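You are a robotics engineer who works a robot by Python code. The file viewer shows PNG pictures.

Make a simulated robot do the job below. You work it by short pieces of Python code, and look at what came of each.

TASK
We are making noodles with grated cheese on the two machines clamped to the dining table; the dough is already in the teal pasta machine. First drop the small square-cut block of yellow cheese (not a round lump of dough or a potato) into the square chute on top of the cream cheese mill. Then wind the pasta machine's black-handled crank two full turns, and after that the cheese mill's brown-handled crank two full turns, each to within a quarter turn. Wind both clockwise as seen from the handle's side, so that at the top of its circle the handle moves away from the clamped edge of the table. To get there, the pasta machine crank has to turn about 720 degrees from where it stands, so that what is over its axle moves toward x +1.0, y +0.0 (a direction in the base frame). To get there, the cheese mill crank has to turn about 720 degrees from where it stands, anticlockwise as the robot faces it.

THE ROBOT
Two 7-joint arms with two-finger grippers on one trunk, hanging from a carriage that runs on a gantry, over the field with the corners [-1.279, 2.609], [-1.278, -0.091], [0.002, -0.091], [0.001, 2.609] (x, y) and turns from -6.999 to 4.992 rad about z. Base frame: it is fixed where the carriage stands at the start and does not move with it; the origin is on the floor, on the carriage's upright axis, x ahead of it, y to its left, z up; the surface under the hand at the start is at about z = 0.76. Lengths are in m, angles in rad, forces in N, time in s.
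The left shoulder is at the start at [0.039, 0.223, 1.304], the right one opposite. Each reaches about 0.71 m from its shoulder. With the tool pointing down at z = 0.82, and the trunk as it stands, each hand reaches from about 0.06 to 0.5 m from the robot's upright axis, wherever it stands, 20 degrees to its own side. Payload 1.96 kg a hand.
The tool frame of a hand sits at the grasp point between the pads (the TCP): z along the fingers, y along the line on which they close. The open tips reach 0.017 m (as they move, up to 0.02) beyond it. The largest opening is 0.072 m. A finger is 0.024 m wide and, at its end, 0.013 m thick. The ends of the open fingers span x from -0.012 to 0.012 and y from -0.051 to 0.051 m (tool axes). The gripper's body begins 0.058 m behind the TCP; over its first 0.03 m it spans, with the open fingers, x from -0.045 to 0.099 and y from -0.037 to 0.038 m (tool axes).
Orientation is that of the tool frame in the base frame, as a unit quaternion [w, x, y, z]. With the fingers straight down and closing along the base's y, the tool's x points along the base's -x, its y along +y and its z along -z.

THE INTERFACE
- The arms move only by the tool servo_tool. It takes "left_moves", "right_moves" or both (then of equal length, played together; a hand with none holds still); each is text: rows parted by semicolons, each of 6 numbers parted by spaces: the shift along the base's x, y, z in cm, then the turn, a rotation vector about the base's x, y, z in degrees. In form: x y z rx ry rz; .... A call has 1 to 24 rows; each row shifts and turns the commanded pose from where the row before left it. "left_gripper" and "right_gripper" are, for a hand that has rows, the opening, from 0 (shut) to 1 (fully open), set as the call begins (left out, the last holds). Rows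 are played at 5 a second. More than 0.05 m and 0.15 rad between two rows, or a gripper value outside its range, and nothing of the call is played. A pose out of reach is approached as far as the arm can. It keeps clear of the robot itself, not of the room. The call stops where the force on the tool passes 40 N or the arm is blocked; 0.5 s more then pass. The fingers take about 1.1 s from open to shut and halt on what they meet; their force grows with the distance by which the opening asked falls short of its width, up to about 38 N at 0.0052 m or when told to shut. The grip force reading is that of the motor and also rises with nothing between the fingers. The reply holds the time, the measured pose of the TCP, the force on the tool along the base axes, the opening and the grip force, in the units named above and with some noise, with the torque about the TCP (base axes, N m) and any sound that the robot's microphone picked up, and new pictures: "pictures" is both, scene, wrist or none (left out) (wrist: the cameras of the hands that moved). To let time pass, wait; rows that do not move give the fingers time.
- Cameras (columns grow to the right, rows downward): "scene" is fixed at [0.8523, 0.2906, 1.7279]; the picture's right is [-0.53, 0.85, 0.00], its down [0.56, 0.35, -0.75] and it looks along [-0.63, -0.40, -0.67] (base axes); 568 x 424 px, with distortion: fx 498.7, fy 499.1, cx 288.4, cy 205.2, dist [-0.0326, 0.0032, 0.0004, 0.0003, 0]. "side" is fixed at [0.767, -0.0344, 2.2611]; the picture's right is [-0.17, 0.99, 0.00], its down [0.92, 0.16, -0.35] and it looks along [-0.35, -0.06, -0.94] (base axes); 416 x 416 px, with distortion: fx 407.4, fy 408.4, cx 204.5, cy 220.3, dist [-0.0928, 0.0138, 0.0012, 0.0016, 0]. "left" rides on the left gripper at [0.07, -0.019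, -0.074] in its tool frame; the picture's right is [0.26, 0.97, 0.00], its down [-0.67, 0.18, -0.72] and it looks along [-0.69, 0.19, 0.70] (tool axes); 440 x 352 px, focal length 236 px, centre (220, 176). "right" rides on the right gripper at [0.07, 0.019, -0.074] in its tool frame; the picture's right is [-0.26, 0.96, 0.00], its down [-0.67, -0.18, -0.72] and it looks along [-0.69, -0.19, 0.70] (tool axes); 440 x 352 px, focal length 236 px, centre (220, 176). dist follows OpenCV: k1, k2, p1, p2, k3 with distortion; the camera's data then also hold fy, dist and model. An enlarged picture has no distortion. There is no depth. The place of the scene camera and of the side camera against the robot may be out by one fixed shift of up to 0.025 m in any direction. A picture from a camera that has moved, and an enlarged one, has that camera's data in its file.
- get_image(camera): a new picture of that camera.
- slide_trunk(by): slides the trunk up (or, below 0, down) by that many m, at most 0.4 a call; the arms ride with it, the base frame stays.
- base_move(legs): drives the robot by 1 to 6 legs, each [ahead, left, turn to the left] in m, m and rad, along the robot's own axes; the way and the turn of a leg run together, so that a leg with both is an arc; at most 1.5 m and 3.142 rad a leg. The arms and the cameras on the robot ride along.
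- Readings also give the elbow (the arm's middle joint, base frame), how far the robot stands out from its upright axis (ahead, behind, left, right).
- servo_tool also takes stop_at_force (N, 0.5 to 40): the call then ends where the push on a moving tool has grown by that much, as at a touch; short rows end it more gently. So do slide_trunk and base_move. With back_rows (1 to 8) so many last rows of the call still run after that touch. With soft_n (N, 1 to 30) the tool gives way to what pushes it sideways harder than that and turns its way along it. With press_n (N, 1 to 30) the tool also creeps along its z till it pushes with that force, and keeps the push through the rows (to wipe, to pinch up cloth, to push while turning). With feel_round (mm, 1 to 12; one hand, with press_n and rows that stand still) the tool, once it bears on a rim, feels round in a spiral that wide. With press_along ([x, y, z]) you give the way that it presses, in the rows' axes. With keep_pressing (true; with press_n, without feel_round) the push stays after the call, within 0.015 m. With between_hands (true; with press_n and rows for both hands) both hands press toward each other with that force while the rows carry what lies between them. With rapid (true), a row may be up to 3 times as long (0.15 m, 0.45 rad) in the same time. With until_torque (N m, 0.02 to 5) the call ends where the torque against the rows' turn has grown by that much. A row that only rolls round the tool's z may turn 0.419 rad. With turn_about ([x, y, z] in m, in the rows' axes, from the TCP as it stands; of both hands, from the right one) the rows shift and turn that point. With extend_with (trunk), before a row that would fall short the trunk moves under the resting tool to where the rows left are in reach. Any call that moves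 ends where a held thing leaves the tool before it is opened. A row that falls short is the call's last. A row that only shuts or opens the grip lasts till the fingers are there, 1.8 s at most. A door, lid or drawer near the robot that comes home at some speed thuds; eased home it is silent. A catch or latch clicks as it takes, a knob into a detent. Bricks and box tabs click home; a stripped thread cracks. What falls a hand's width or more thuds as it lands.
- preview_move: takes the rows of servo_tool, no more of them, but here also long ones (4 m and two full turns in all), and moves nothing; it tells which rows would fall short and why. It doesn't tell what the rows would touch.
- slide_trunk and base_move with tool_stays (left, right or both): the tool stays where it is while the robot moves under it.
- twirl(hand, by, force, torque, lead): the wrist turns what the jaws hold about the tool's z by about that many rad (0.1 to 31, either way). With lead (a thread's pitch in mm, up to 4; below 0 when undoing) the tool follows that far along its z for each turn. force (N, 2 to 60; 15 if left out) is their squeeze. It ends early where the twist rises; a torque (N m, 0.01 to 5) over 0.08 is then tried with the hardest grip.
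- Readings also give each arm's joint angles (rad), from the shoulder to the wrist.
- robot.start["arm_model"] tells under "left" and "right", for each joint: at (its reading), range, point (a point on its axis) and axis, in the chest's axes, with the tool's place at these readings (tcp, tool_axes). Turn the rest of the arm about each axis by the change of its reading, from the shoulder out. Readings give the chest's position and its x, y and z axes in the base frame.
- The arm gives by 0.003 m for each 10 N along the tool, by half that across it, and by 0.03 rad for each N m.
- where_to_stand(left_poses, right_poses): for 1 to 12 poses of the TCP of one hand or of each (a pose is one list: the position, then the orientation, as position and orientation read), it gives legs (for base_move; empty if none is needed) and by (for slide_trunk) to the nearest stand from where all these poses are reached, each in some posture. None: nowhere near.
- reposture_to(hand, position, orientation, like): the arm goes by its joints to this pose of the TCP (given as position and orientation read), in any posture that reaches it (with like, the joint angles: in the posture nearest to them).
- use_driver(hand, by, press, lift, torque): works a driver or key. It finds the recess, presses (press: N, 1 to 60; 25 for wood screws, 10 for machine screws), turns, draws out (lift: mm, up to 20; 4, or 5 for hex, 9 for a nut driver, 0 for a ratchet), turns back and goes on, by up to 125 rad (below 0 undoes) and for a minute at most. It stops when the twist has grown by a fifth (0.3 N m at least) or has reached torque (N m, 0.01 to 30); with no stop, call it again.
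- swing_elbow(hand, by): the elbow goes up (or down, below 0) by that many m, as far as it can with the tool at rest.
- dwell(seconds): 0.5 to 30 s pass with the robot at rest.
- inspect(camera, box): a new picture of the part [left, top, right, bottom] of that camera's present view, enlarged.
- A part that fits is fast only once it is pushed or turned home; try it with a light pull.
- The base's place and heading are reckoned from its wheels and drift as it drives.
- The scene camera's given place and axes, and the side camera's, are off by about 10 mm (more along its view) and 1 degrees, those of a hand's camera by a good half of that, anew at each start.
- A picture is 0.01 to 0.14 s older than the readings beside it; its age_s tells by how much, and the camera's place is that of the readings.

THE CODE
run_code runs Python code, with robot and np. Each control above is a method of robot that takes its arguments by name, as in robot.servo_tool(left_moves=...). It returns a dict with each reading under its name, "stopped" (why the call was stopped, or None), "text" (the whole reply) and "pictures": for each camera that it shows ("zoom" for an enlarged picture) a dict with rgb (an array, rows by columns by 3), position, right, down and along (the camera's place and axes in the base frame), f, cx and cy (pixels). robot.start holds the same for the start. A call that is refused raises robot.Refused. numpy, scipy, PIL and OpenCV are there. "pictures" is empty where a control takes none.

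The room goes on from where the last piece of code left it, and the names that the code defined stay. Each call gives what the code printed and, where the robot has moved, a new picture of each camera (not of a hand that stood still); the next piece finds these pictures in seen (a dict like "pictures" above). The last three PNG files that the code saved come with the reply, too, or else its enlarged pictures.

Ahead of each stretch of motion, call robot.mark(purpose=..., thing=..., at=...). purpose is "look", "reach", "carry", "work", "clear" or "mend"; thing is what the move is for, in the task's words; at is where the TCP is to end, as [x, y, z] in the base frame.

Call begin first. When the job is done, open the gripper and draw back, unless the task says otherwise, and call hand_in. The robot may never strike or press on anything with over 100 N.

Request:
begin()

```text
The code runs in /workdir/runs/start0.
time: 0.0
left_position: [0.3487, 0.3009, 1.3192]
left_orientation: [-0.001, 0.0, 1.0, 0.0]
left_wrist_force: [-0.9, -0.2, -0.5]
left_moment: [-0.01, -0.04, -0.02]
left_gripper_width: 0.0721
left_grasp_force: 0.1
left_joint angles: [2.772, -0.265, -0.848, 1.702, -1.192, -1.086, 0.363]
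left_elbow: [0.1495, 0.1748, 1.5362]
right_position: [0.239, -0.3499, 1.2099]
right_orientation: [0.001, 0.0, 1.0, 0.0]
right_wrist_force: [0.8, 0.2, -0.7]
right_moment: [0.0, 0.0, 0.03]
right_gripper_width: 0.0719
right_grasp_force: 0.0
right_joint angles: [2.929, -0.234, -0.829, 2.375, -0.433, -0.742, -0.504]
right_elbow: [0.1128, -0.1824, 1.5518]
trunk travel left (down, up): [-0.627, 0.213]
robot x, y, heading: [-0.0007, 0.001, -0.006]
stands out: [0.394, 0.094, 0.371, 0.402]
chest position: [-0.0007, -0.0012, 1.3043]
chest axes: [[1.0, 0.0, 0.0], [0.0, 1.0, 0.0], [0.0, 0.0, 1.0]]
at 0 s; pictures: scene, right, left, side
```

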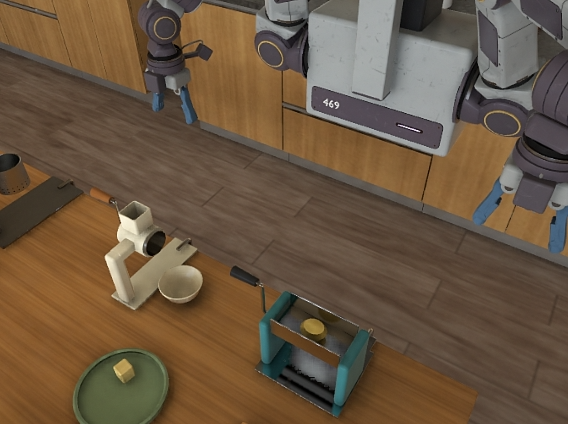

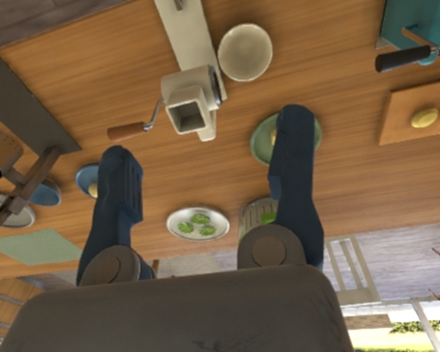

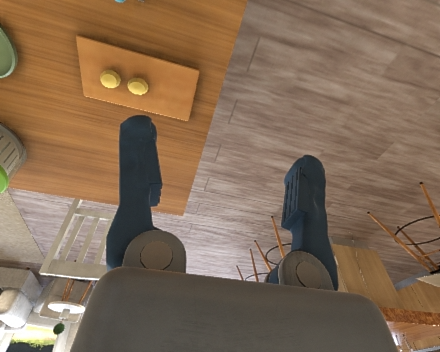

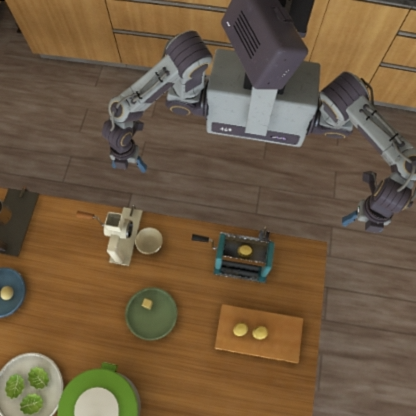

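```python
import pprint
print(robot.start.keys())
for k,v in robot.start['pictures'].items():
    print(k,{a:b for a,b in v.items() if a!='rgb'})
pprint.pprint(robot.start['arm_model'])
from PIL import Image
Z={}
def zoom(name,cam,box):
    r=robot.inspect(camera=cam,box=box)
    p=r['pictures']['zoom']; Z[name]=p
    Image.fromarray(p['rgb']).save(name+'.png')
    print(name,p['rgb'].shape,{a:b for a,b in p.items() if a!='rgb'})
    return p
zoom('s_mill','scene',[80,175,220,315])
zoom('s_pasta','scene',[220,255,385,420])
zoom('s_cheese','scene',[70,330,174,424])
```

```text
dict_keys(['stopped', 'text', 'time', 'left_position', 'left_orientation', 'left_wrist_force', 'left_moment', 'left_gripper_width', 'left_grasp_force', 'left_joint angles', 'left_elbow', 'right_position', 'right_orientation', 'right_wrist_force', 'right_moment', 'right_gripper_width', 'right_grasp_force', 'right_joint angles', 'right_elbow', 'trunk travel left (down, up)', 'robot x, y, heading', 'stands out', 'chest position', 'chest axes', 'pictures', 'arm_model'])
scene {'position': array([0.8523, 0.2906, 1.7279]), 'right': array([-0.533 ,  0.8461,  0.    ]), 'down': array([ 0.5634,  0.3549, -0.7461]), 'along': array([-0.6313, -0.3977, -0.6659]), 'f': 498.7, 'cx': 288.4, 'cy': 205.2, 'fy': 499.1, 'dist': array([-0.0326,  0.0032,  0.0004,  0.0003,  0.    ]), 'model': 'radial', 'age_s': 0.035}
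right {'position': array([ 0.1682, -0.3321,  1.283 ]), 'right': array([2.604e-01, 9.655e-01, 2.000e-04]), 'down': array([ 0.6734, -0.1818,  0.7166]), 'along': array([ 0.6919, -0.1865, -0.6975]), 'f': 236.3, 'cx': 220.0, 'cy': 176.0, 'age_s': 0.044}
left {'position': array([0.2772, 0.2828, 1.3959]), 'right': array([-2.618e-01,  9.652e-01,  2.000e-04]), 'down': array([0.6738, 0.1826, 0.716 ]), 'along': array([ 0.691 ,  0.1875, -0.6981]), 'f': 236.3, 'cx': 220.0, 'cy': 176.0, 'age_s': 0.048}
side {'position': array([ 0.767 , -0.0344,  2.2611]), 'right': array([-0.1674,  0.9859,  0.    ]), 'down': array([ 0.9226,  0.1567, -0.3526]), 'along': array([-0.3476, -0.059 , -0.9358]), 'f': 407.4, 'cx': 204.5, 'cy': 220.3, 'fy': 408.4, 'dist': array([-0.0928,  0.0138,  0.0012,  0.0016,  0.    ]), 'model': 'radial', 'age_s': 0.047}
{'left': {'at': [2.77106,
                 -0.26546,
                 -0.84823,
                 1.70152,
                 -1.19171,
                 -1.08559,
                 0.3632],
          'axis': [[0.0, -1.0, 0.0],
                   [-0.9321, 0.0, 0.3622],
                   [-0.3495, 0.2623, -0.8995],
                   [-0.6364, 0.6381, 0.4334],
                   [0.4361, -0.1657, 0.8845],
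                   [-0.3556, -0.9346, 0.0002],
                   [0.0003, 0.0001, 1.0]],
          'point': [[0.04, 0.1579, 0.0],
                    [0.04, 0.2227, 0.0],
                    [0.0673, 0.2022, 0.0703],
                    [0.1502, 0.1744, 0.2329],
                    [0.2921, 0.3232, 0.2221],
                    [0.3494, 0.3014, 0.1898],
                    [0.3494, 0.3013, 0.1348]],
          'range': [[-1.15192, 2.96706],
                    [-0.40143, 2.56563],
                    [-2.56563, 2.56563],
                    [0.03491, 2.51327],
                    [-1.46608, 1.46608],
                    [-2.00713, 2.00713],
                    [-3.00197, 3.00197]],
          'slides': [False, False, False, False, False, False, False],
          'tcp': [0.3494, 0.3013, 0.0168],
          'tool_axes': [[-1.0, 0.0003, 0.0003],
                        [0.0003, 1.0, -0.0001],
                        [-0.0003, -0.0001, -1.0]]},
 'right': {'at': [2.92814,
                  -0.2337,
                  -0.82903,
                  2.37574,
                  -0.43354,
                  -0.74142,
                  -0.50423],
           'axis': [[0.0, -1.0, 0.0],
                    [0.9773, 0.0, -0.2118],
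                    [0.2061, 0.2316, 0.9507],
                    [0.6873, 0.6573, -0.3091],
                    [-0.6449, 0.3564, -0.6761],
                    [-0.4833, -0.8755, -0.0005],
                    [0.0011, -0.0001, -1.0]],
           'point': [[0.04, -0.1579, 0.0],
                     [0.04, -0.2227, 0.0],
                     [0.0561, -0.2046, 0.0743],
                     [0.113, -0.1822, 0.2484],
                     [0.1991, -0.3276, 0.1308],
                     [0.2402, -0.3503, 0.0796],
                     [0.2403, -0.3503, 0.0246]],
           'range': [[-1.15192, 2.96706],
                     [-0.40143, 2.56563],
                     [-2.56563, 2.56563],
                     [0.03491, 2.51327],
                     [-1.46608, 1.46608],
                     [-2.00713, 2.00713],
                     [-3.00197, 3.00197]],
           'slides': [False, False, False, False, False, False, False],
           'tcp': [0.2404, -0.3503, -0.0934],
           'tool_axes': [[-1.0, 0.0003, -0.0011],
                         [0.0003, 1.0, -0.0001],
                         [0.0011, -0.0001, -1.0]]}}
s_mill (421, 568, 3) {'position': array([0.8523, 0.2906, 1.7279]), 'right': array([-0.533 ,  0.8461,  0.    ]), 'down': array([ 0.5634,  0.3549, -0.7461]), 'along': array([-0.6313, -0.3977, -0.6659]), 'f': 1491.2, 'cx': 700.2, 'cy': 90.7, 'age_s': 0.035}
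s_pasta (421, 568, 3) {'position': array([0.8523, 0.2906, 1.7279]), 'right': array([-0.533 ,  0.8461,  0.    ]), 'down': array([ 0.5634,  0.3549, -0.7461]), 'along': array([-0.6313, -0.3977, -0.6659]), 'f': 1263.6, 'cx': 248.0, 'cy': -126.2, 'age_s': 0.035}
s_cheese (421, 568, 3) {'position': array([0.8523, 0.2906, 1.7279]), 'right': array([-0.533 ,  0.8461,  0.    ]), 'down': array([ 0.5634,  0.3549, -0.7461]), 'along': array([-0.6313, -0.3977, -0.6659]), 'f': 2184.1, 'cx': 1019.7, 'cy': -548.0, 'age_s': 0.035}
at 0 s; pictures: s_mill.png, s_pasta.png, s_cheese.png
```

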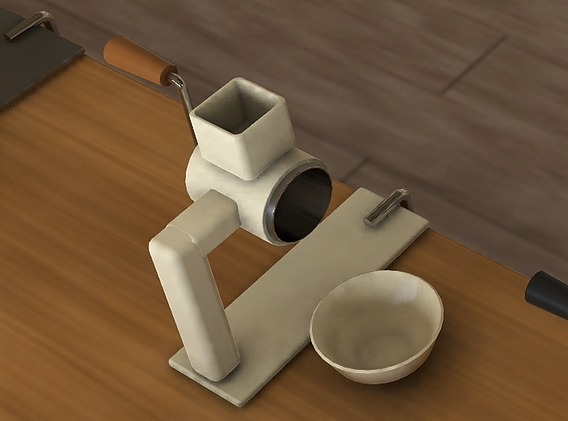

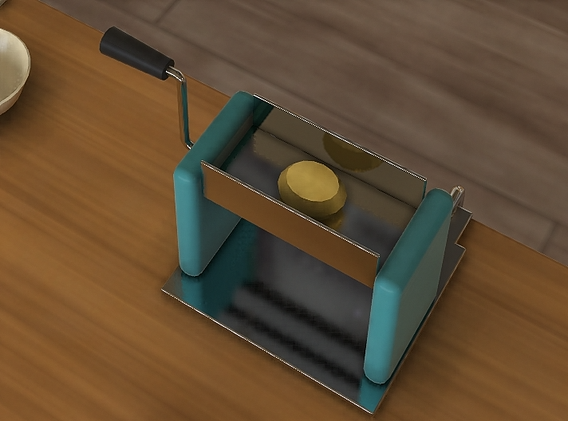

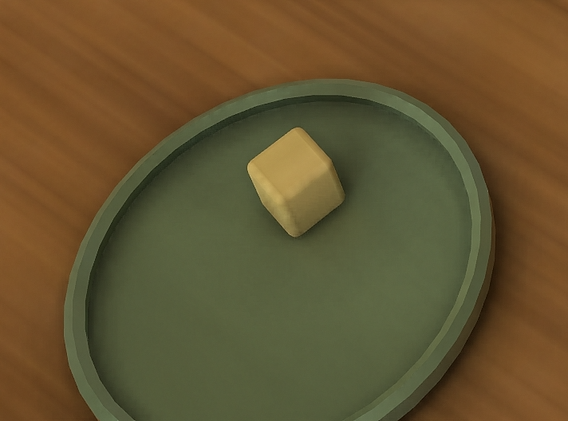

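```python
zoom('d_mill','side',[70,190,170,275])
zoom('d_pasta','side',[183,210,283,295])
zoom('d_cheese','side',[115,278,185,348])
```

```text
d_mill (416, 416, 3) {'position': array([ 0.767 , -0.0344,  2.2611]), 'right': array([-0.1674,  0.9859,  0.    ]), 'down': array([ 0.9226,  0.1567, -0.3526]), 'along': array([-0.3476, -0.059 , -0.9358]), 'f': 1664.4, 'cx': 556.9, 'cy': 157.9, 'age_s': 0.047}
d_pasta (416, 416, 3) {'position': array([ 0.767 , -0.0344,  2.2611]), 'right': array([-0.1674,  0.9859,  0.    ]), 'down': array([ 0.9226,  0.1567, -0.3526]), 'along': array([-0.3476, -0.059 , -0.9358]), 'f': 1686.6, 'cx': 89.5, 'cy': 74.1, 'age_s': 0.047}
d_cheese (416, 416, 3) {'position': array([ 0.767 , -0.0344,  2.2611]), 'right': array([-0.1674,  0.9859,  0.    ]), 'down': array([ 0.9226,  0.1567, -0.3526]), 'along': array([-0.3476, -0.059 , -0.9358]), 'f': 2372.6, 'cx': 529.4, 'cy': -335.9, 'age_s': 0.047}
at 0 s; pictures: d_mill.png, d_pasta.png, d_cheese.png
```

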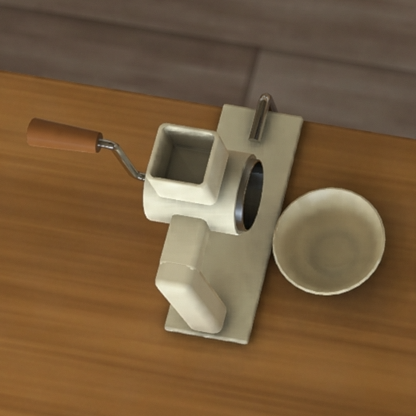

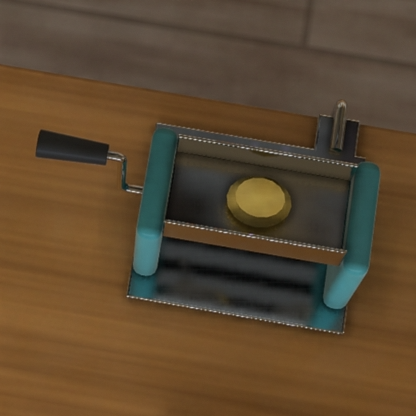

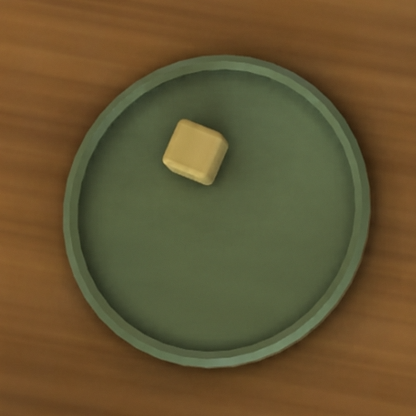

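```python
zoom('r_mill','right',[100,50,240,162])
zoom('r_pasta','right',[340,0,440,80])
zoom('r_cheese','right',[240,100,330,172])
```

```text
r_mill (352, 440, 3) {'position': array([ 0.1682, -0.3321,  1.283 ]), 'right': array([2.604e-01, 9.655e-01, 2.000e-04]), 'down': array([ 0.6734, -0.1818,  0.7166]), 'along': array([ 0.6919, -0.1865, -0.6975]), 'f': 742.7, 'cx': 377.1, 'cy': 396.0, 'age_s': 0.044}
r_pasta (352, 440, 3) {'position': array([ 0.1682, -0.3321,  1.283 ]), 'right': array([2.604e-01, 9.655e-01, 2.000e-04]), 'down': array([ 0.6734, -0.1818,  0.7166]), 'along': array([ 0.6919, -0.1865, -0.6975]), 'f': 1039.7, 'cx': -528.0, 'cy': 774.4, 'age_s': 0.044}
r_cheese (352, 440, 3) {'position': array([ 0.1682, -0.3321,  1.283 ]), 'right': array([2.604e-01, 9.655e-01, 2.000e-04]), 'down': array([ 0.6734, -0.1818,  0.7166]), 'along': array([ 0.6919, -0.1865, -0.6975]), 'f': 1155.3, 'cx': -97.8, 'cy': 371.6, 'age_s': 0.044}
at 0 s; pictures: r_mill.png, r_pasta.png, r_cheese.png
```

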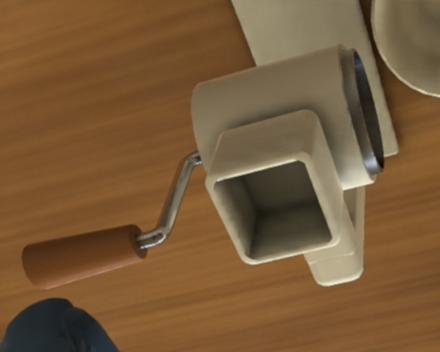

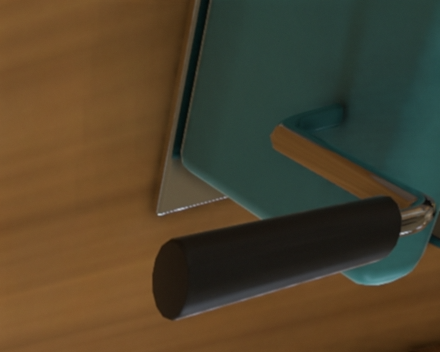

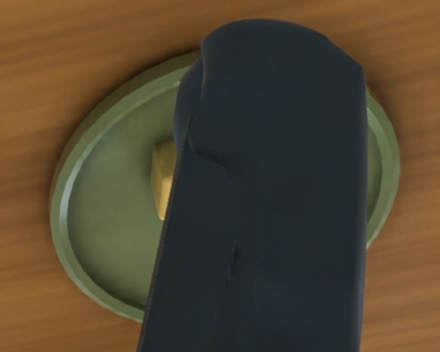

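```python
import cv2
def ray(p,uv):
    u,v=uv
    if 'dist' in p:
        K=np.array([[p['f'],0,p['cx']],[0,p['fy'],p['cy']],[0,0,1]])
        x,y=cv2.undistortPoints(np.array([[[u,v]]],float),K,np.array(p['dist']))[0,0]
    else:
        x=(u-p['cx'])/p['f']; y=(v-p['cy'])/p['f']
    d=np.array(p['along'])+x*np.array(p['right'])+y*np.array(p['down'])
    return np.array(p['position']),d/np.linalg.norm(d)
def proj(p,X):
    d=np.array(X)-p['position']
    x=d@p['right']/(d@p['along']); y=d@p['down']/(d@p['along'])
    if 'dist' in p:
        k1,k2,p1,p2,k3=p['dist']; r2=x*x+y*y
        s=1+k1*r2+k2*r2*r2
        x,y=x*s+2*p1*x*y+p2*(r2+2*x*x), y*s+p1*(r2+2*y*y)+2*p2*x*y
        return np.array([p['cx']+p['f']*x,p['cy']+p['fy']*y])
    return np.array([p['cx']+p['f']*x,p['cy']+p['f']*y])
def tri(obs):
    A=np.zeros((3,3));b=np.zeros(3);R=[]
    for p,uv in obs:
        if isinstance(p,str): p=Z[p]
        o,d=ray(p,uv); M=np.eye(3)-np.outer(d,d); A+=M;b+=M@o;R.append((M,o))
    X=np.linalg.solve(A,b)
    return X.round(4),[round(float(np.linalg.norm(M@(X-o))),4) for M,o in R]
def atz(p,uv,z):
    if isinstance(p,str): p=Z[p]
    o,d=ray(p,uv); return (o+d*(z-o[2])/d[2]).round(4)
def zoom(name,cam,box,scale=2,verbose=False):
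    r=robot.inspect(camera=cam,box=box)
    p=r['pictures']['zoom']; 
    p=dict(p)
    if scale!=1:
        p['rgb']=cv2.resize(p['rgb'],None,fx=scale,fy=scale,interpolation=cv2.INTER_CUBIC)
        p['f']*=scale;p['cx']*=scale;p['cy']*=scale
    Z[name]=p
    Image.fromarray(p['rgb']).save(name+'.png')
    return p
zoom('s_mill2','scene',[84,182,178,252])
zoom('d_mill2','side',[72,195,142,265])
zoom('r_mill2','right',[103,62,223,158])
```

```text
at 0 s; pictures: s_mill2.png, d_mill2.png, r_mill2.png
```

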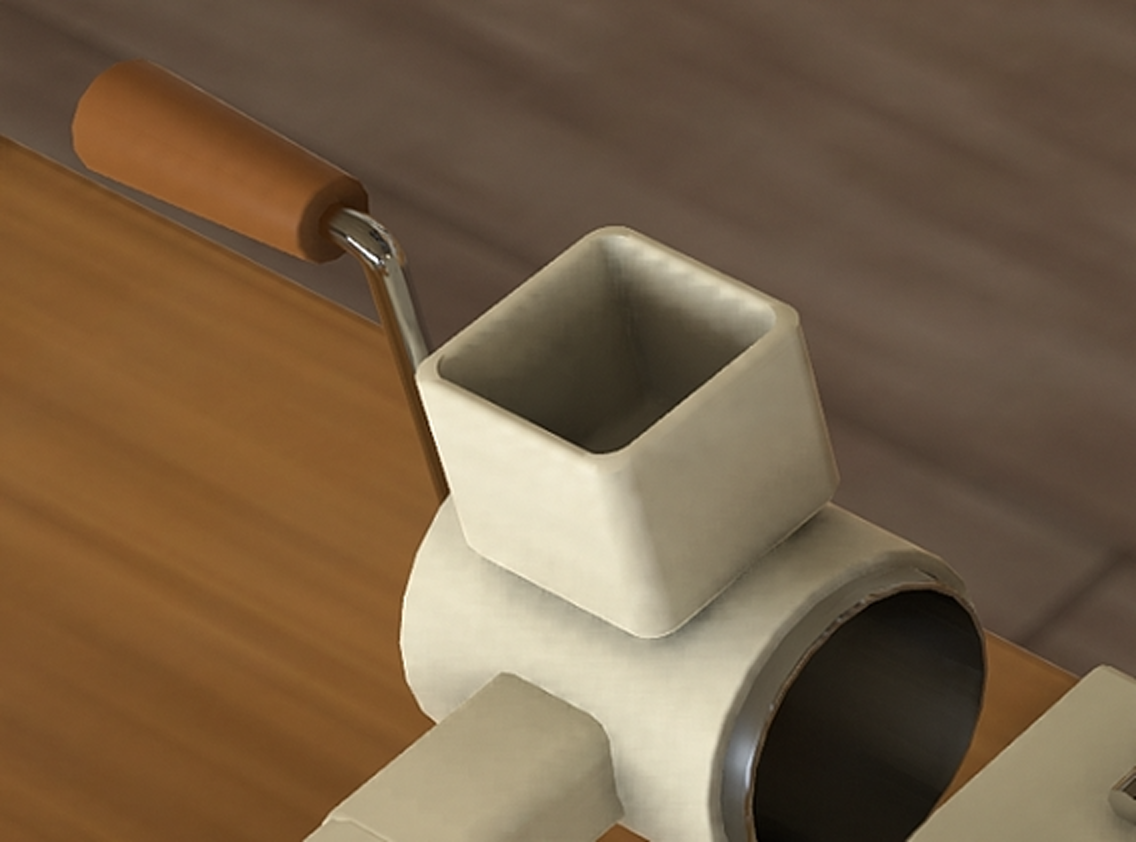

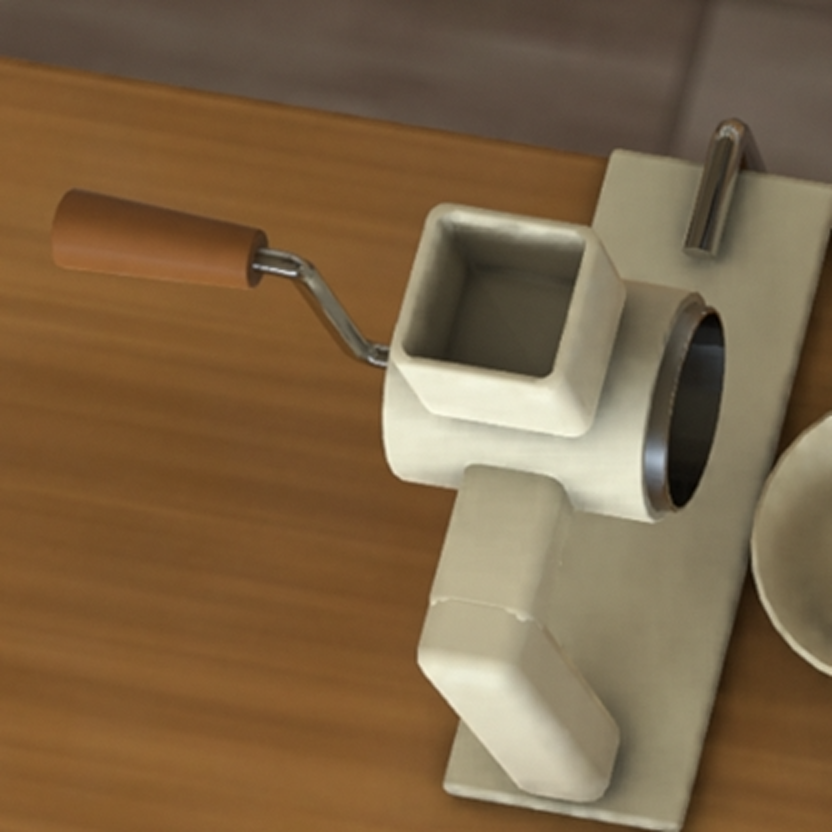

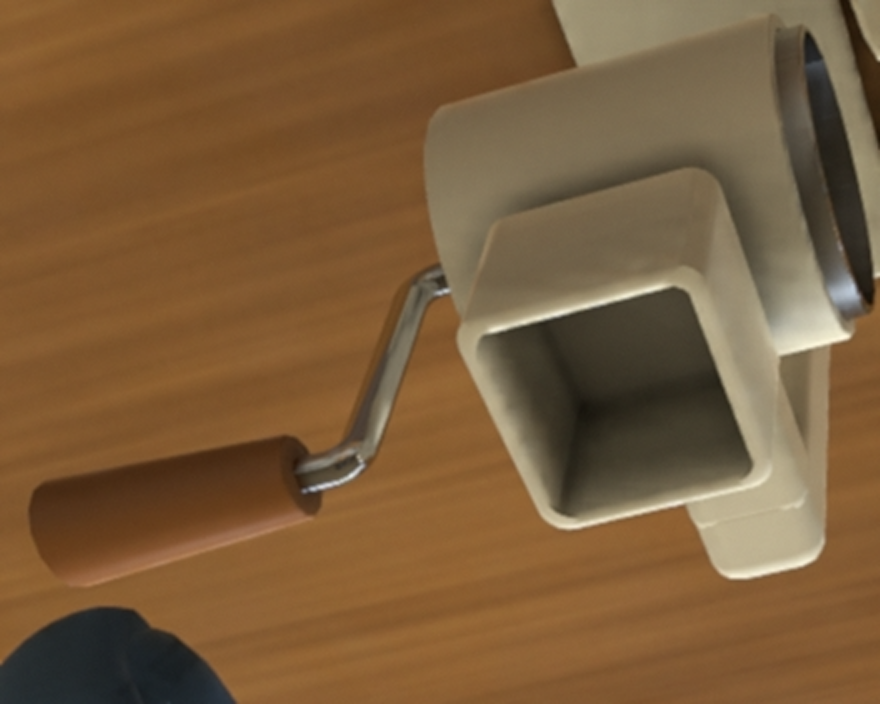

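```python
pts={'nr':[(607,236),(441,217),(477,338)],'nl':[(777,317),(587,236),(688,285)],'fl':[(602,457),(551,377),(754,472)],'fr':[(437,369),(402,353),(560,518)],
'hin':[(335,220),(258,259),(302,476)],'hout':[(110,113),(66,229),(57,533)],'bend':[(385,245),(300,268),(360,460)]}
for k,v in pts.items():
    print(k,tri(zip(['s_mill2','d_mill2','r_mill2'],v)),tri(zip(['s_mill2','d_mill2'],v[:2])))
print(tri([('d_mill2',(368,355)),('r_mill2',(418,282))]))
zoom('s_p2','scene',[222,258,316,328])
zoom('d_p2','side',[183,210,253,280])
zoom('r_p2','right',[360,10,440,74])
```

```text
nr (array([ 0.3198, -0.4479,  0.9818]), [0.0088, 0.0074, 0.0041]) (array([ 0.3321, -0.4352,  1.0034]), [0.0048, 0.0048])
nl (array([ 0.3193, -0.4045,  0.9823]), [0.0087, 0.0076, 0.0038]) (array([ 0.331 , -0.3931,  1.0031]), [0.0052, 0.0052])
fl (array([ 0.3632, -0.4053,  0.9809]), [0.0091, 0.0081, 0.0038]) (array([ 0.3746, -0.3928,  1.0033]), [0.0054, 0.0054])
fr (array([ 0.363 , -0.4484,  0.9813]), [0.0084, 0.0072, 0.0037]) (array([ 0.3736, -0.4361,  1.0021]), [0.0048, 0.0048])
hin (array([ 0.3413, -0.4979,  0.9787]), [0.0093, 0.0074, 0.0041]) (array([ 0.3527, -0.4847,  0.9999]), [0.0054, 0.0054])
hout (array([ 0.3418, -0.5565,  0.9785]), [0.0112, 0.0083, 0.005]) (array([ 0.355 , -0.5402,  1.0032]), [0.0063, 0.0063])
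bend (array([ 0.3413, -0.485 ,  0.978 ]), [0.0091, 0.007, 0.0041]) (array([ 0.3528, -0.4722,  0.9994]), [0.0049, 0.0049])
(array([ 0.3381, -0.4819,  0.899 ]), [0.0046, 0.0046])
at 0 s; pictures: s_p2.png, d_p2.png, r_p2.png
```

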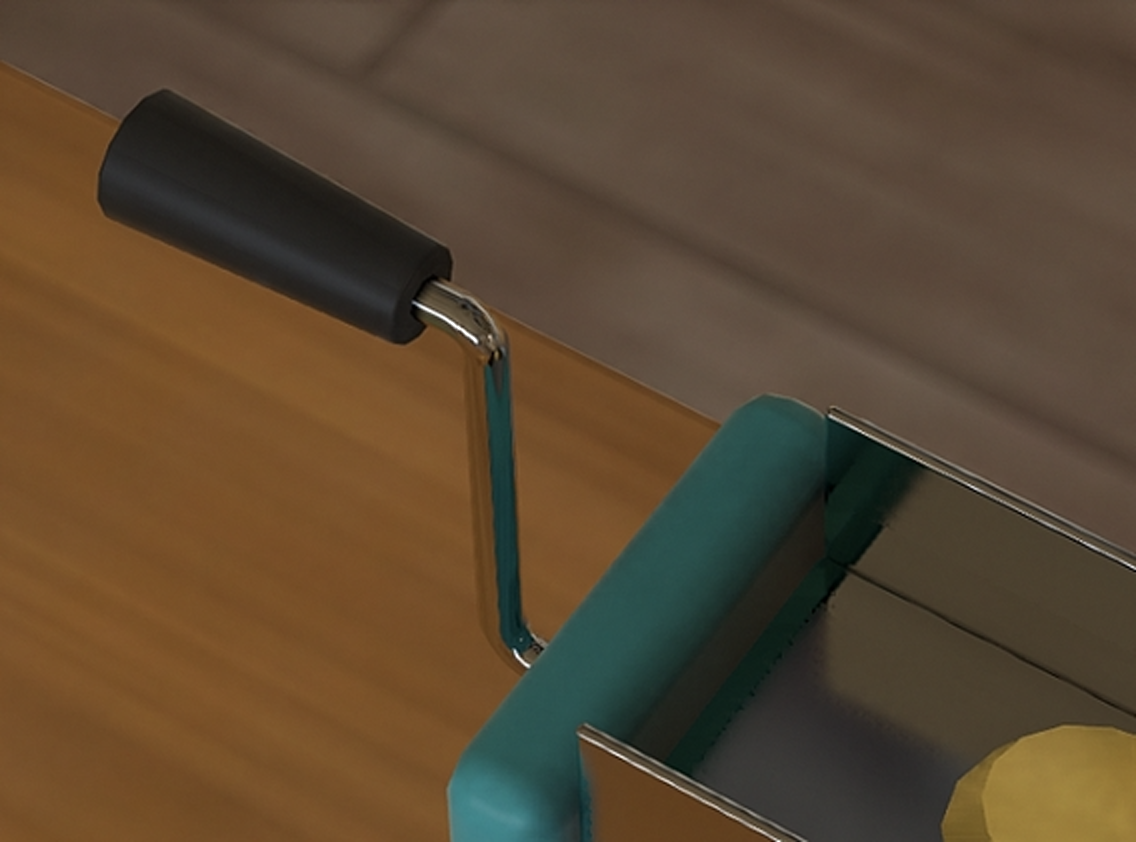

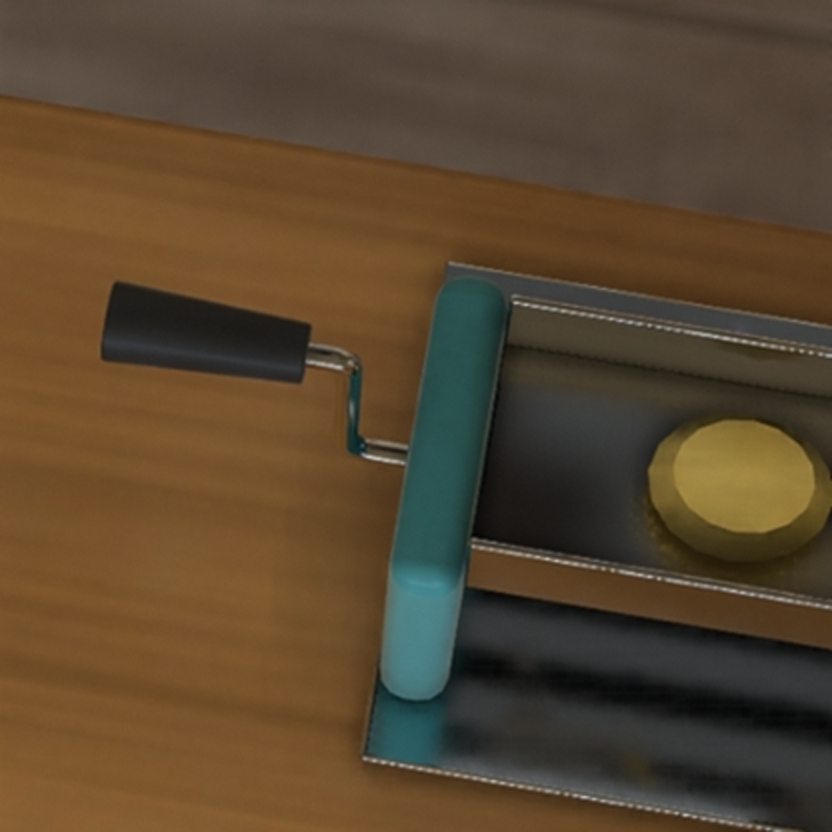

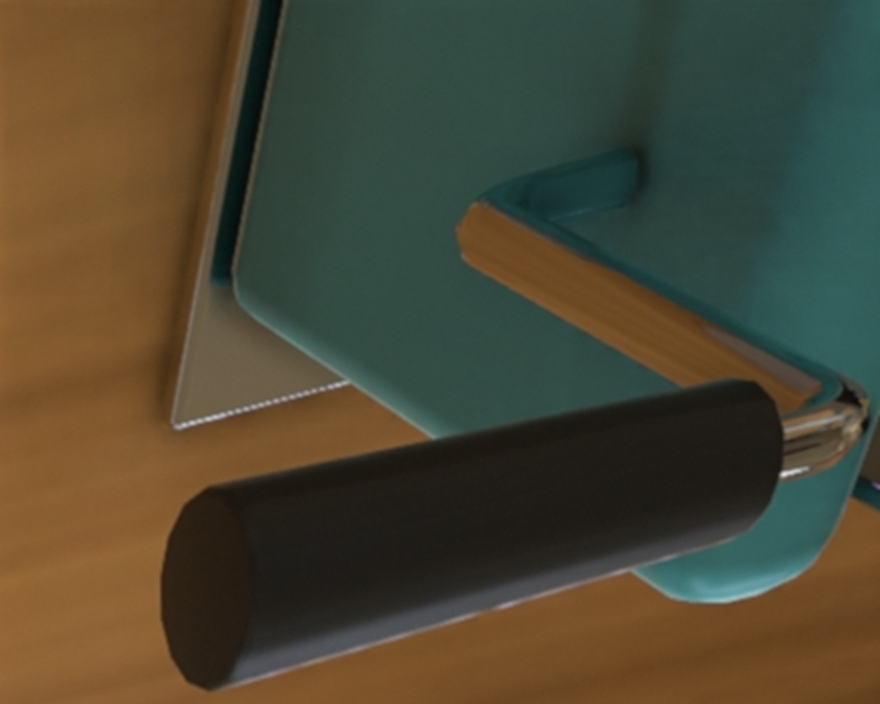

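```python
from scipy.spatial.transform import Rotation as Rot
def qR(q): return Rot.from_quat([q[1],q[2],q[3],q[0]]).as_matrix()
def Rq(R):
    q=Rot.from_matrix(R).as_quat(); return [q[3],q[0],q[1],q[2]]
st=robot.start
def overlay(name,Xs,out=None):
    p=Z[name]; im=p['rgb'].copy()
    for X in Xs:
        u,v=proj(p,X); cv2.drawMarker(im,(int(round(u)),int(round(v))),(255,0,0),cv2.MARKER_CROSS,10,1)
    Image.fromarray(im).save((out or name)+'.png')
def tips(r,h):
    R=qR(r[h+'_orientation']);P=np.array(r[h+'_position']);w=r[h+'_gripper_width']/2
    return [P+R@np.array([x,s*y,0.017]) for s in(-1,1) for x in(-0.012,0.012) for y in (w,w+0.013)]
zoom('s_rf','scene',[125,65,219,135]);overlay('s_rf',tips(st,'right'))
zoom('s_lf','scene',[462,180,568,260]);overlay('s_lf',tips(st,'left'))
zoom('d_rf','side',[92,115,162,185]);overlay('d_rf',tips(st,'right'))
```

```text
at 0 s; pictures: s_rf.png, s_lf.png, d_rf.png
```

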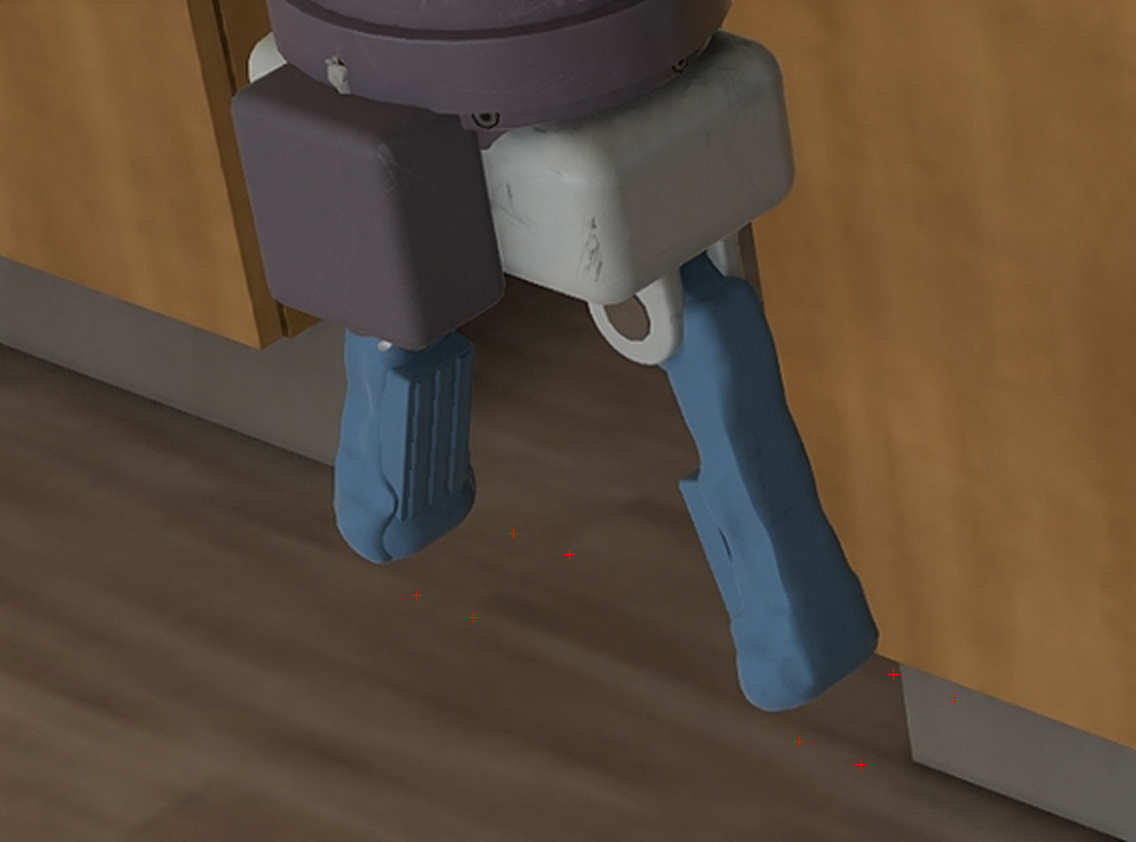

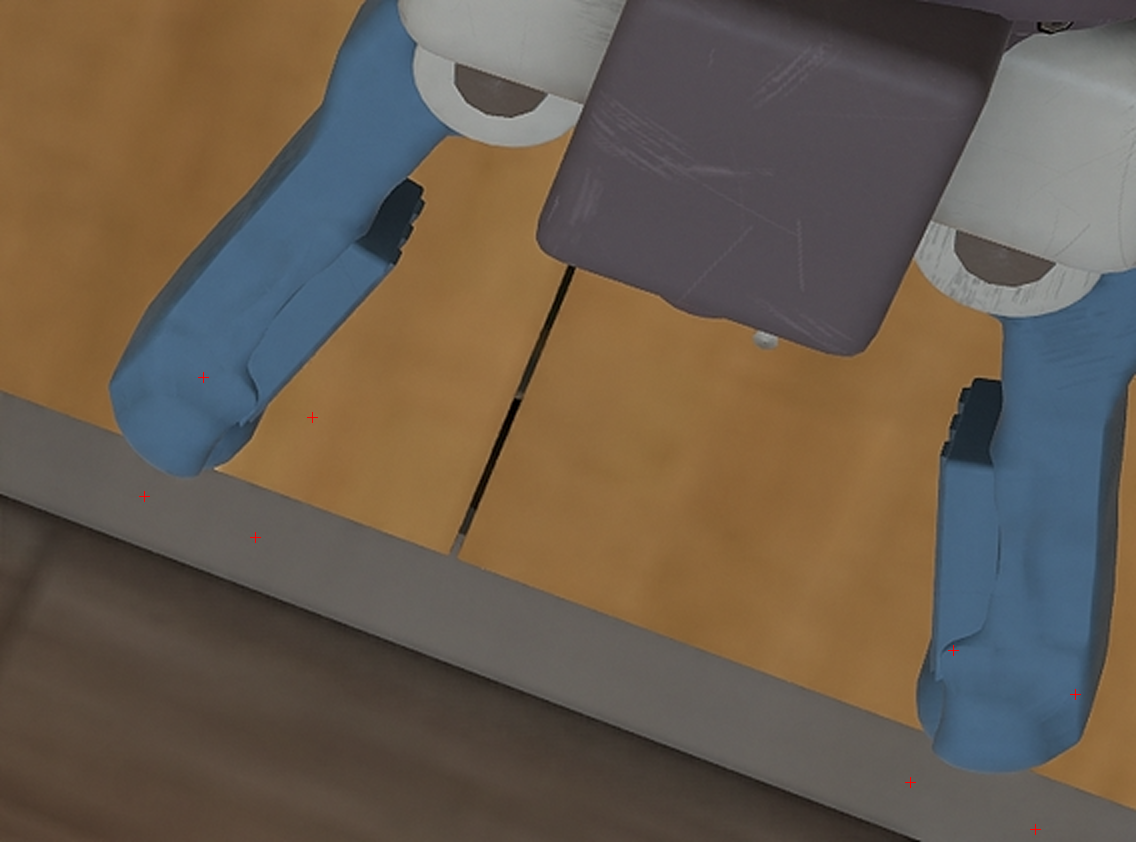

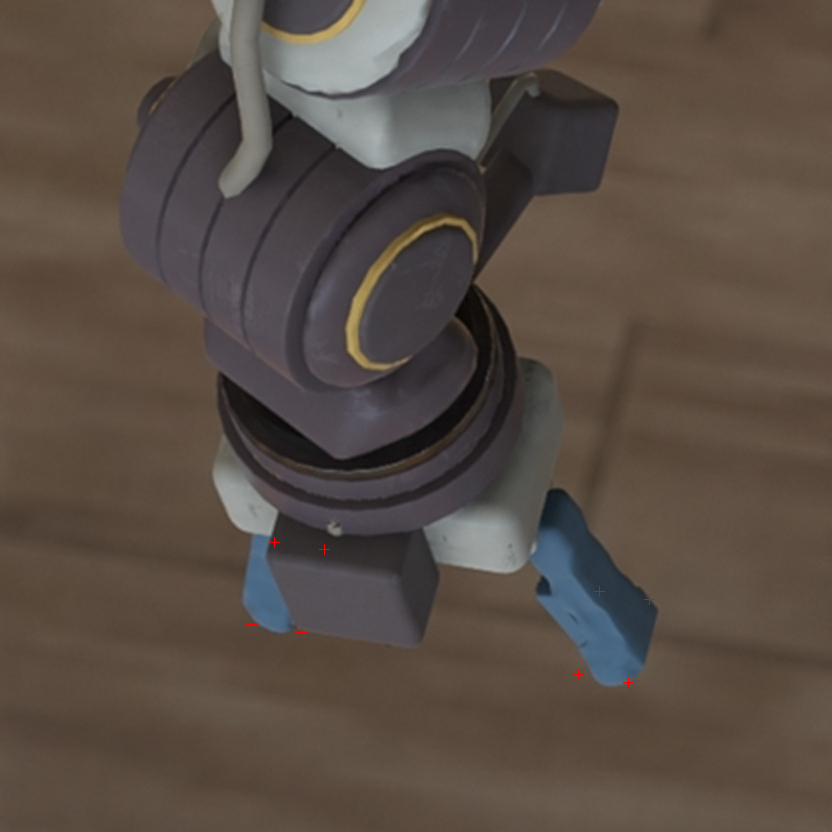

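```python
zoom('s_c2','scene',[78,335,172,405])
zoom('d_c2','side',[115,272,185,342])
zoom('r_all','right',[110,0,330,176])
```

```text
at 0 s; pictures: s_c2.png, d_c2.png, r_all.png
```

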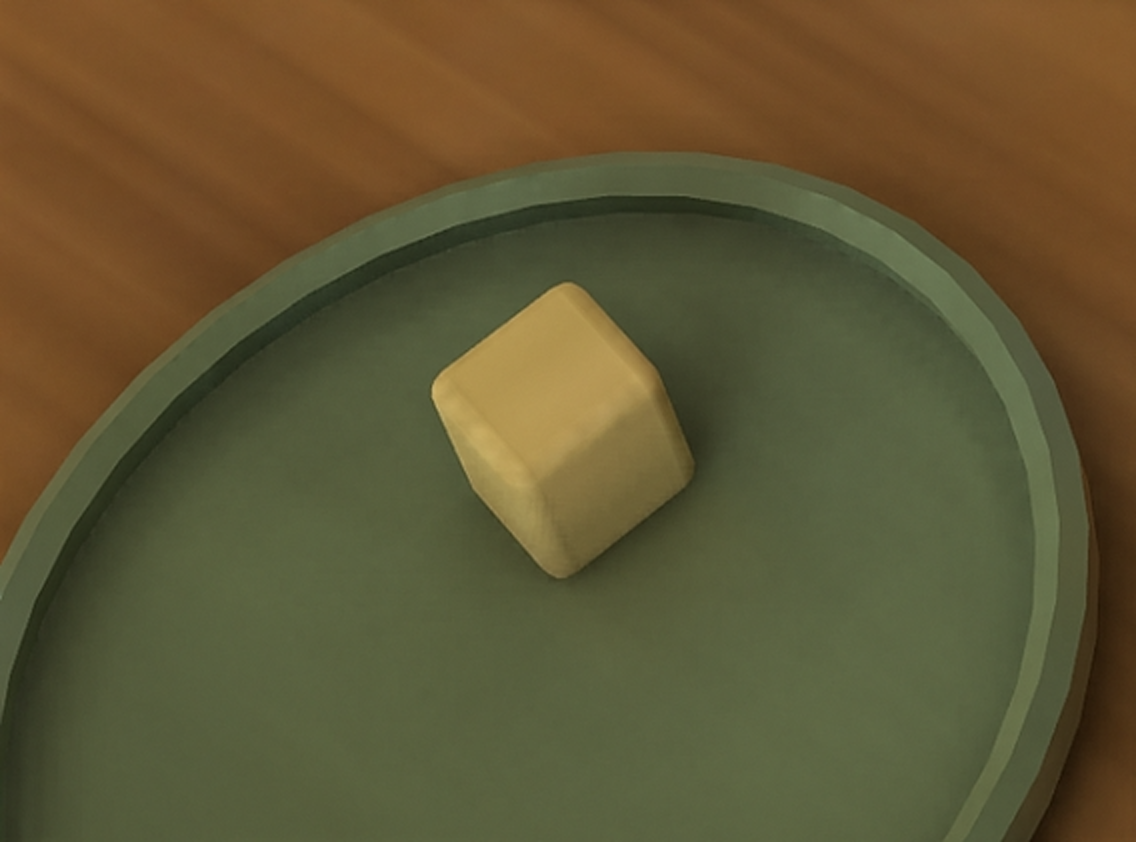

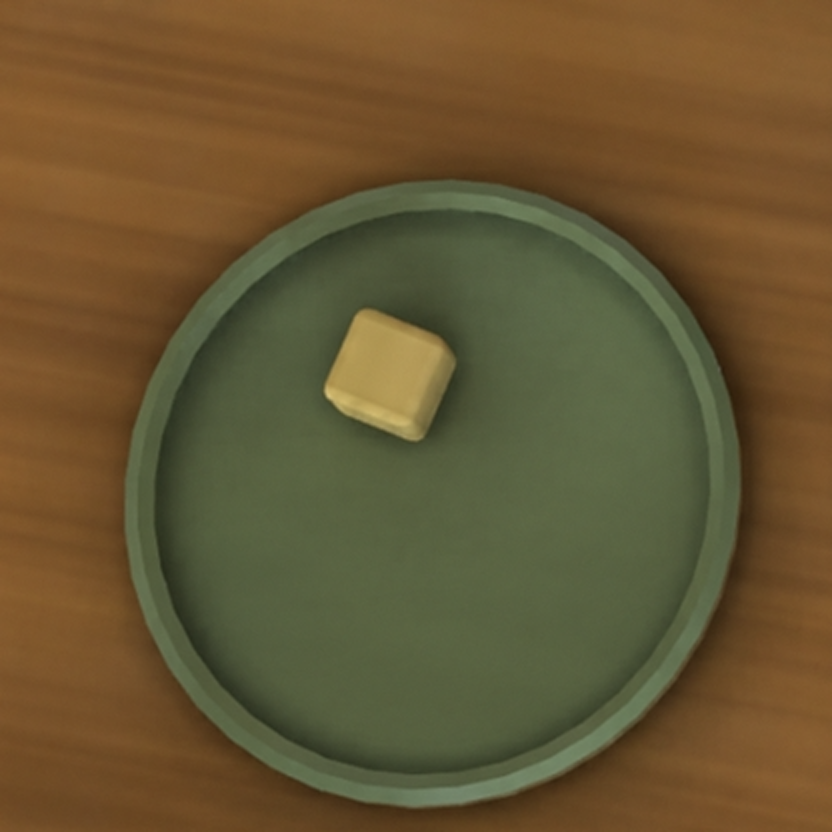

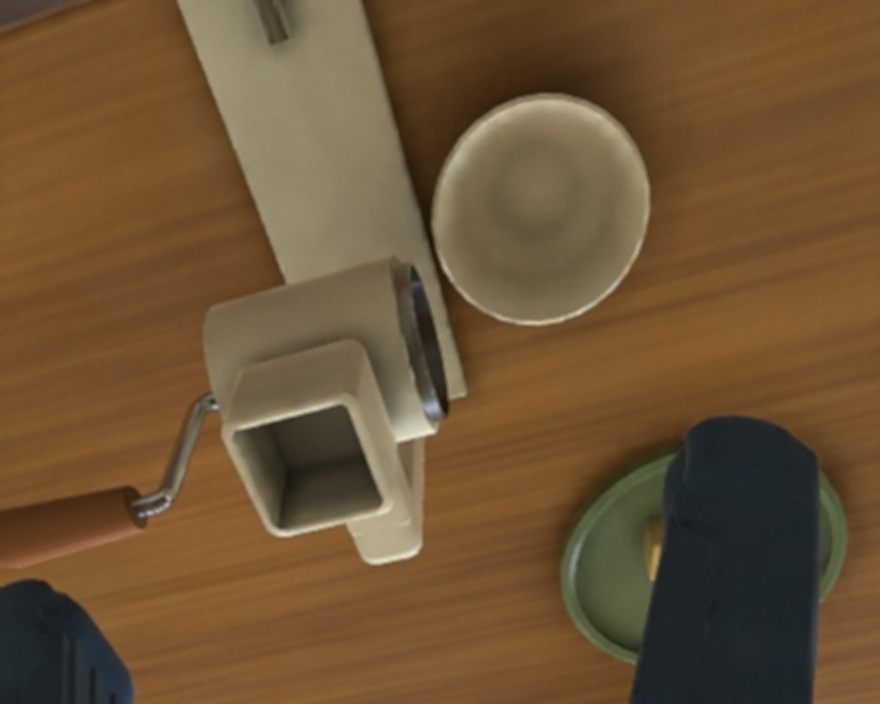

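```python
zoom('d_lf','side',[336,160,416,240]);overlay('d_lf',tips(st,'left'))
zoom('d_sur','side',[0,160,170,330])
zoom('s_sur','scene',[0,140,230,312])
```

```text
at 0 s; pictures: d_lf.png, d_sur.png, s_sur.png
```

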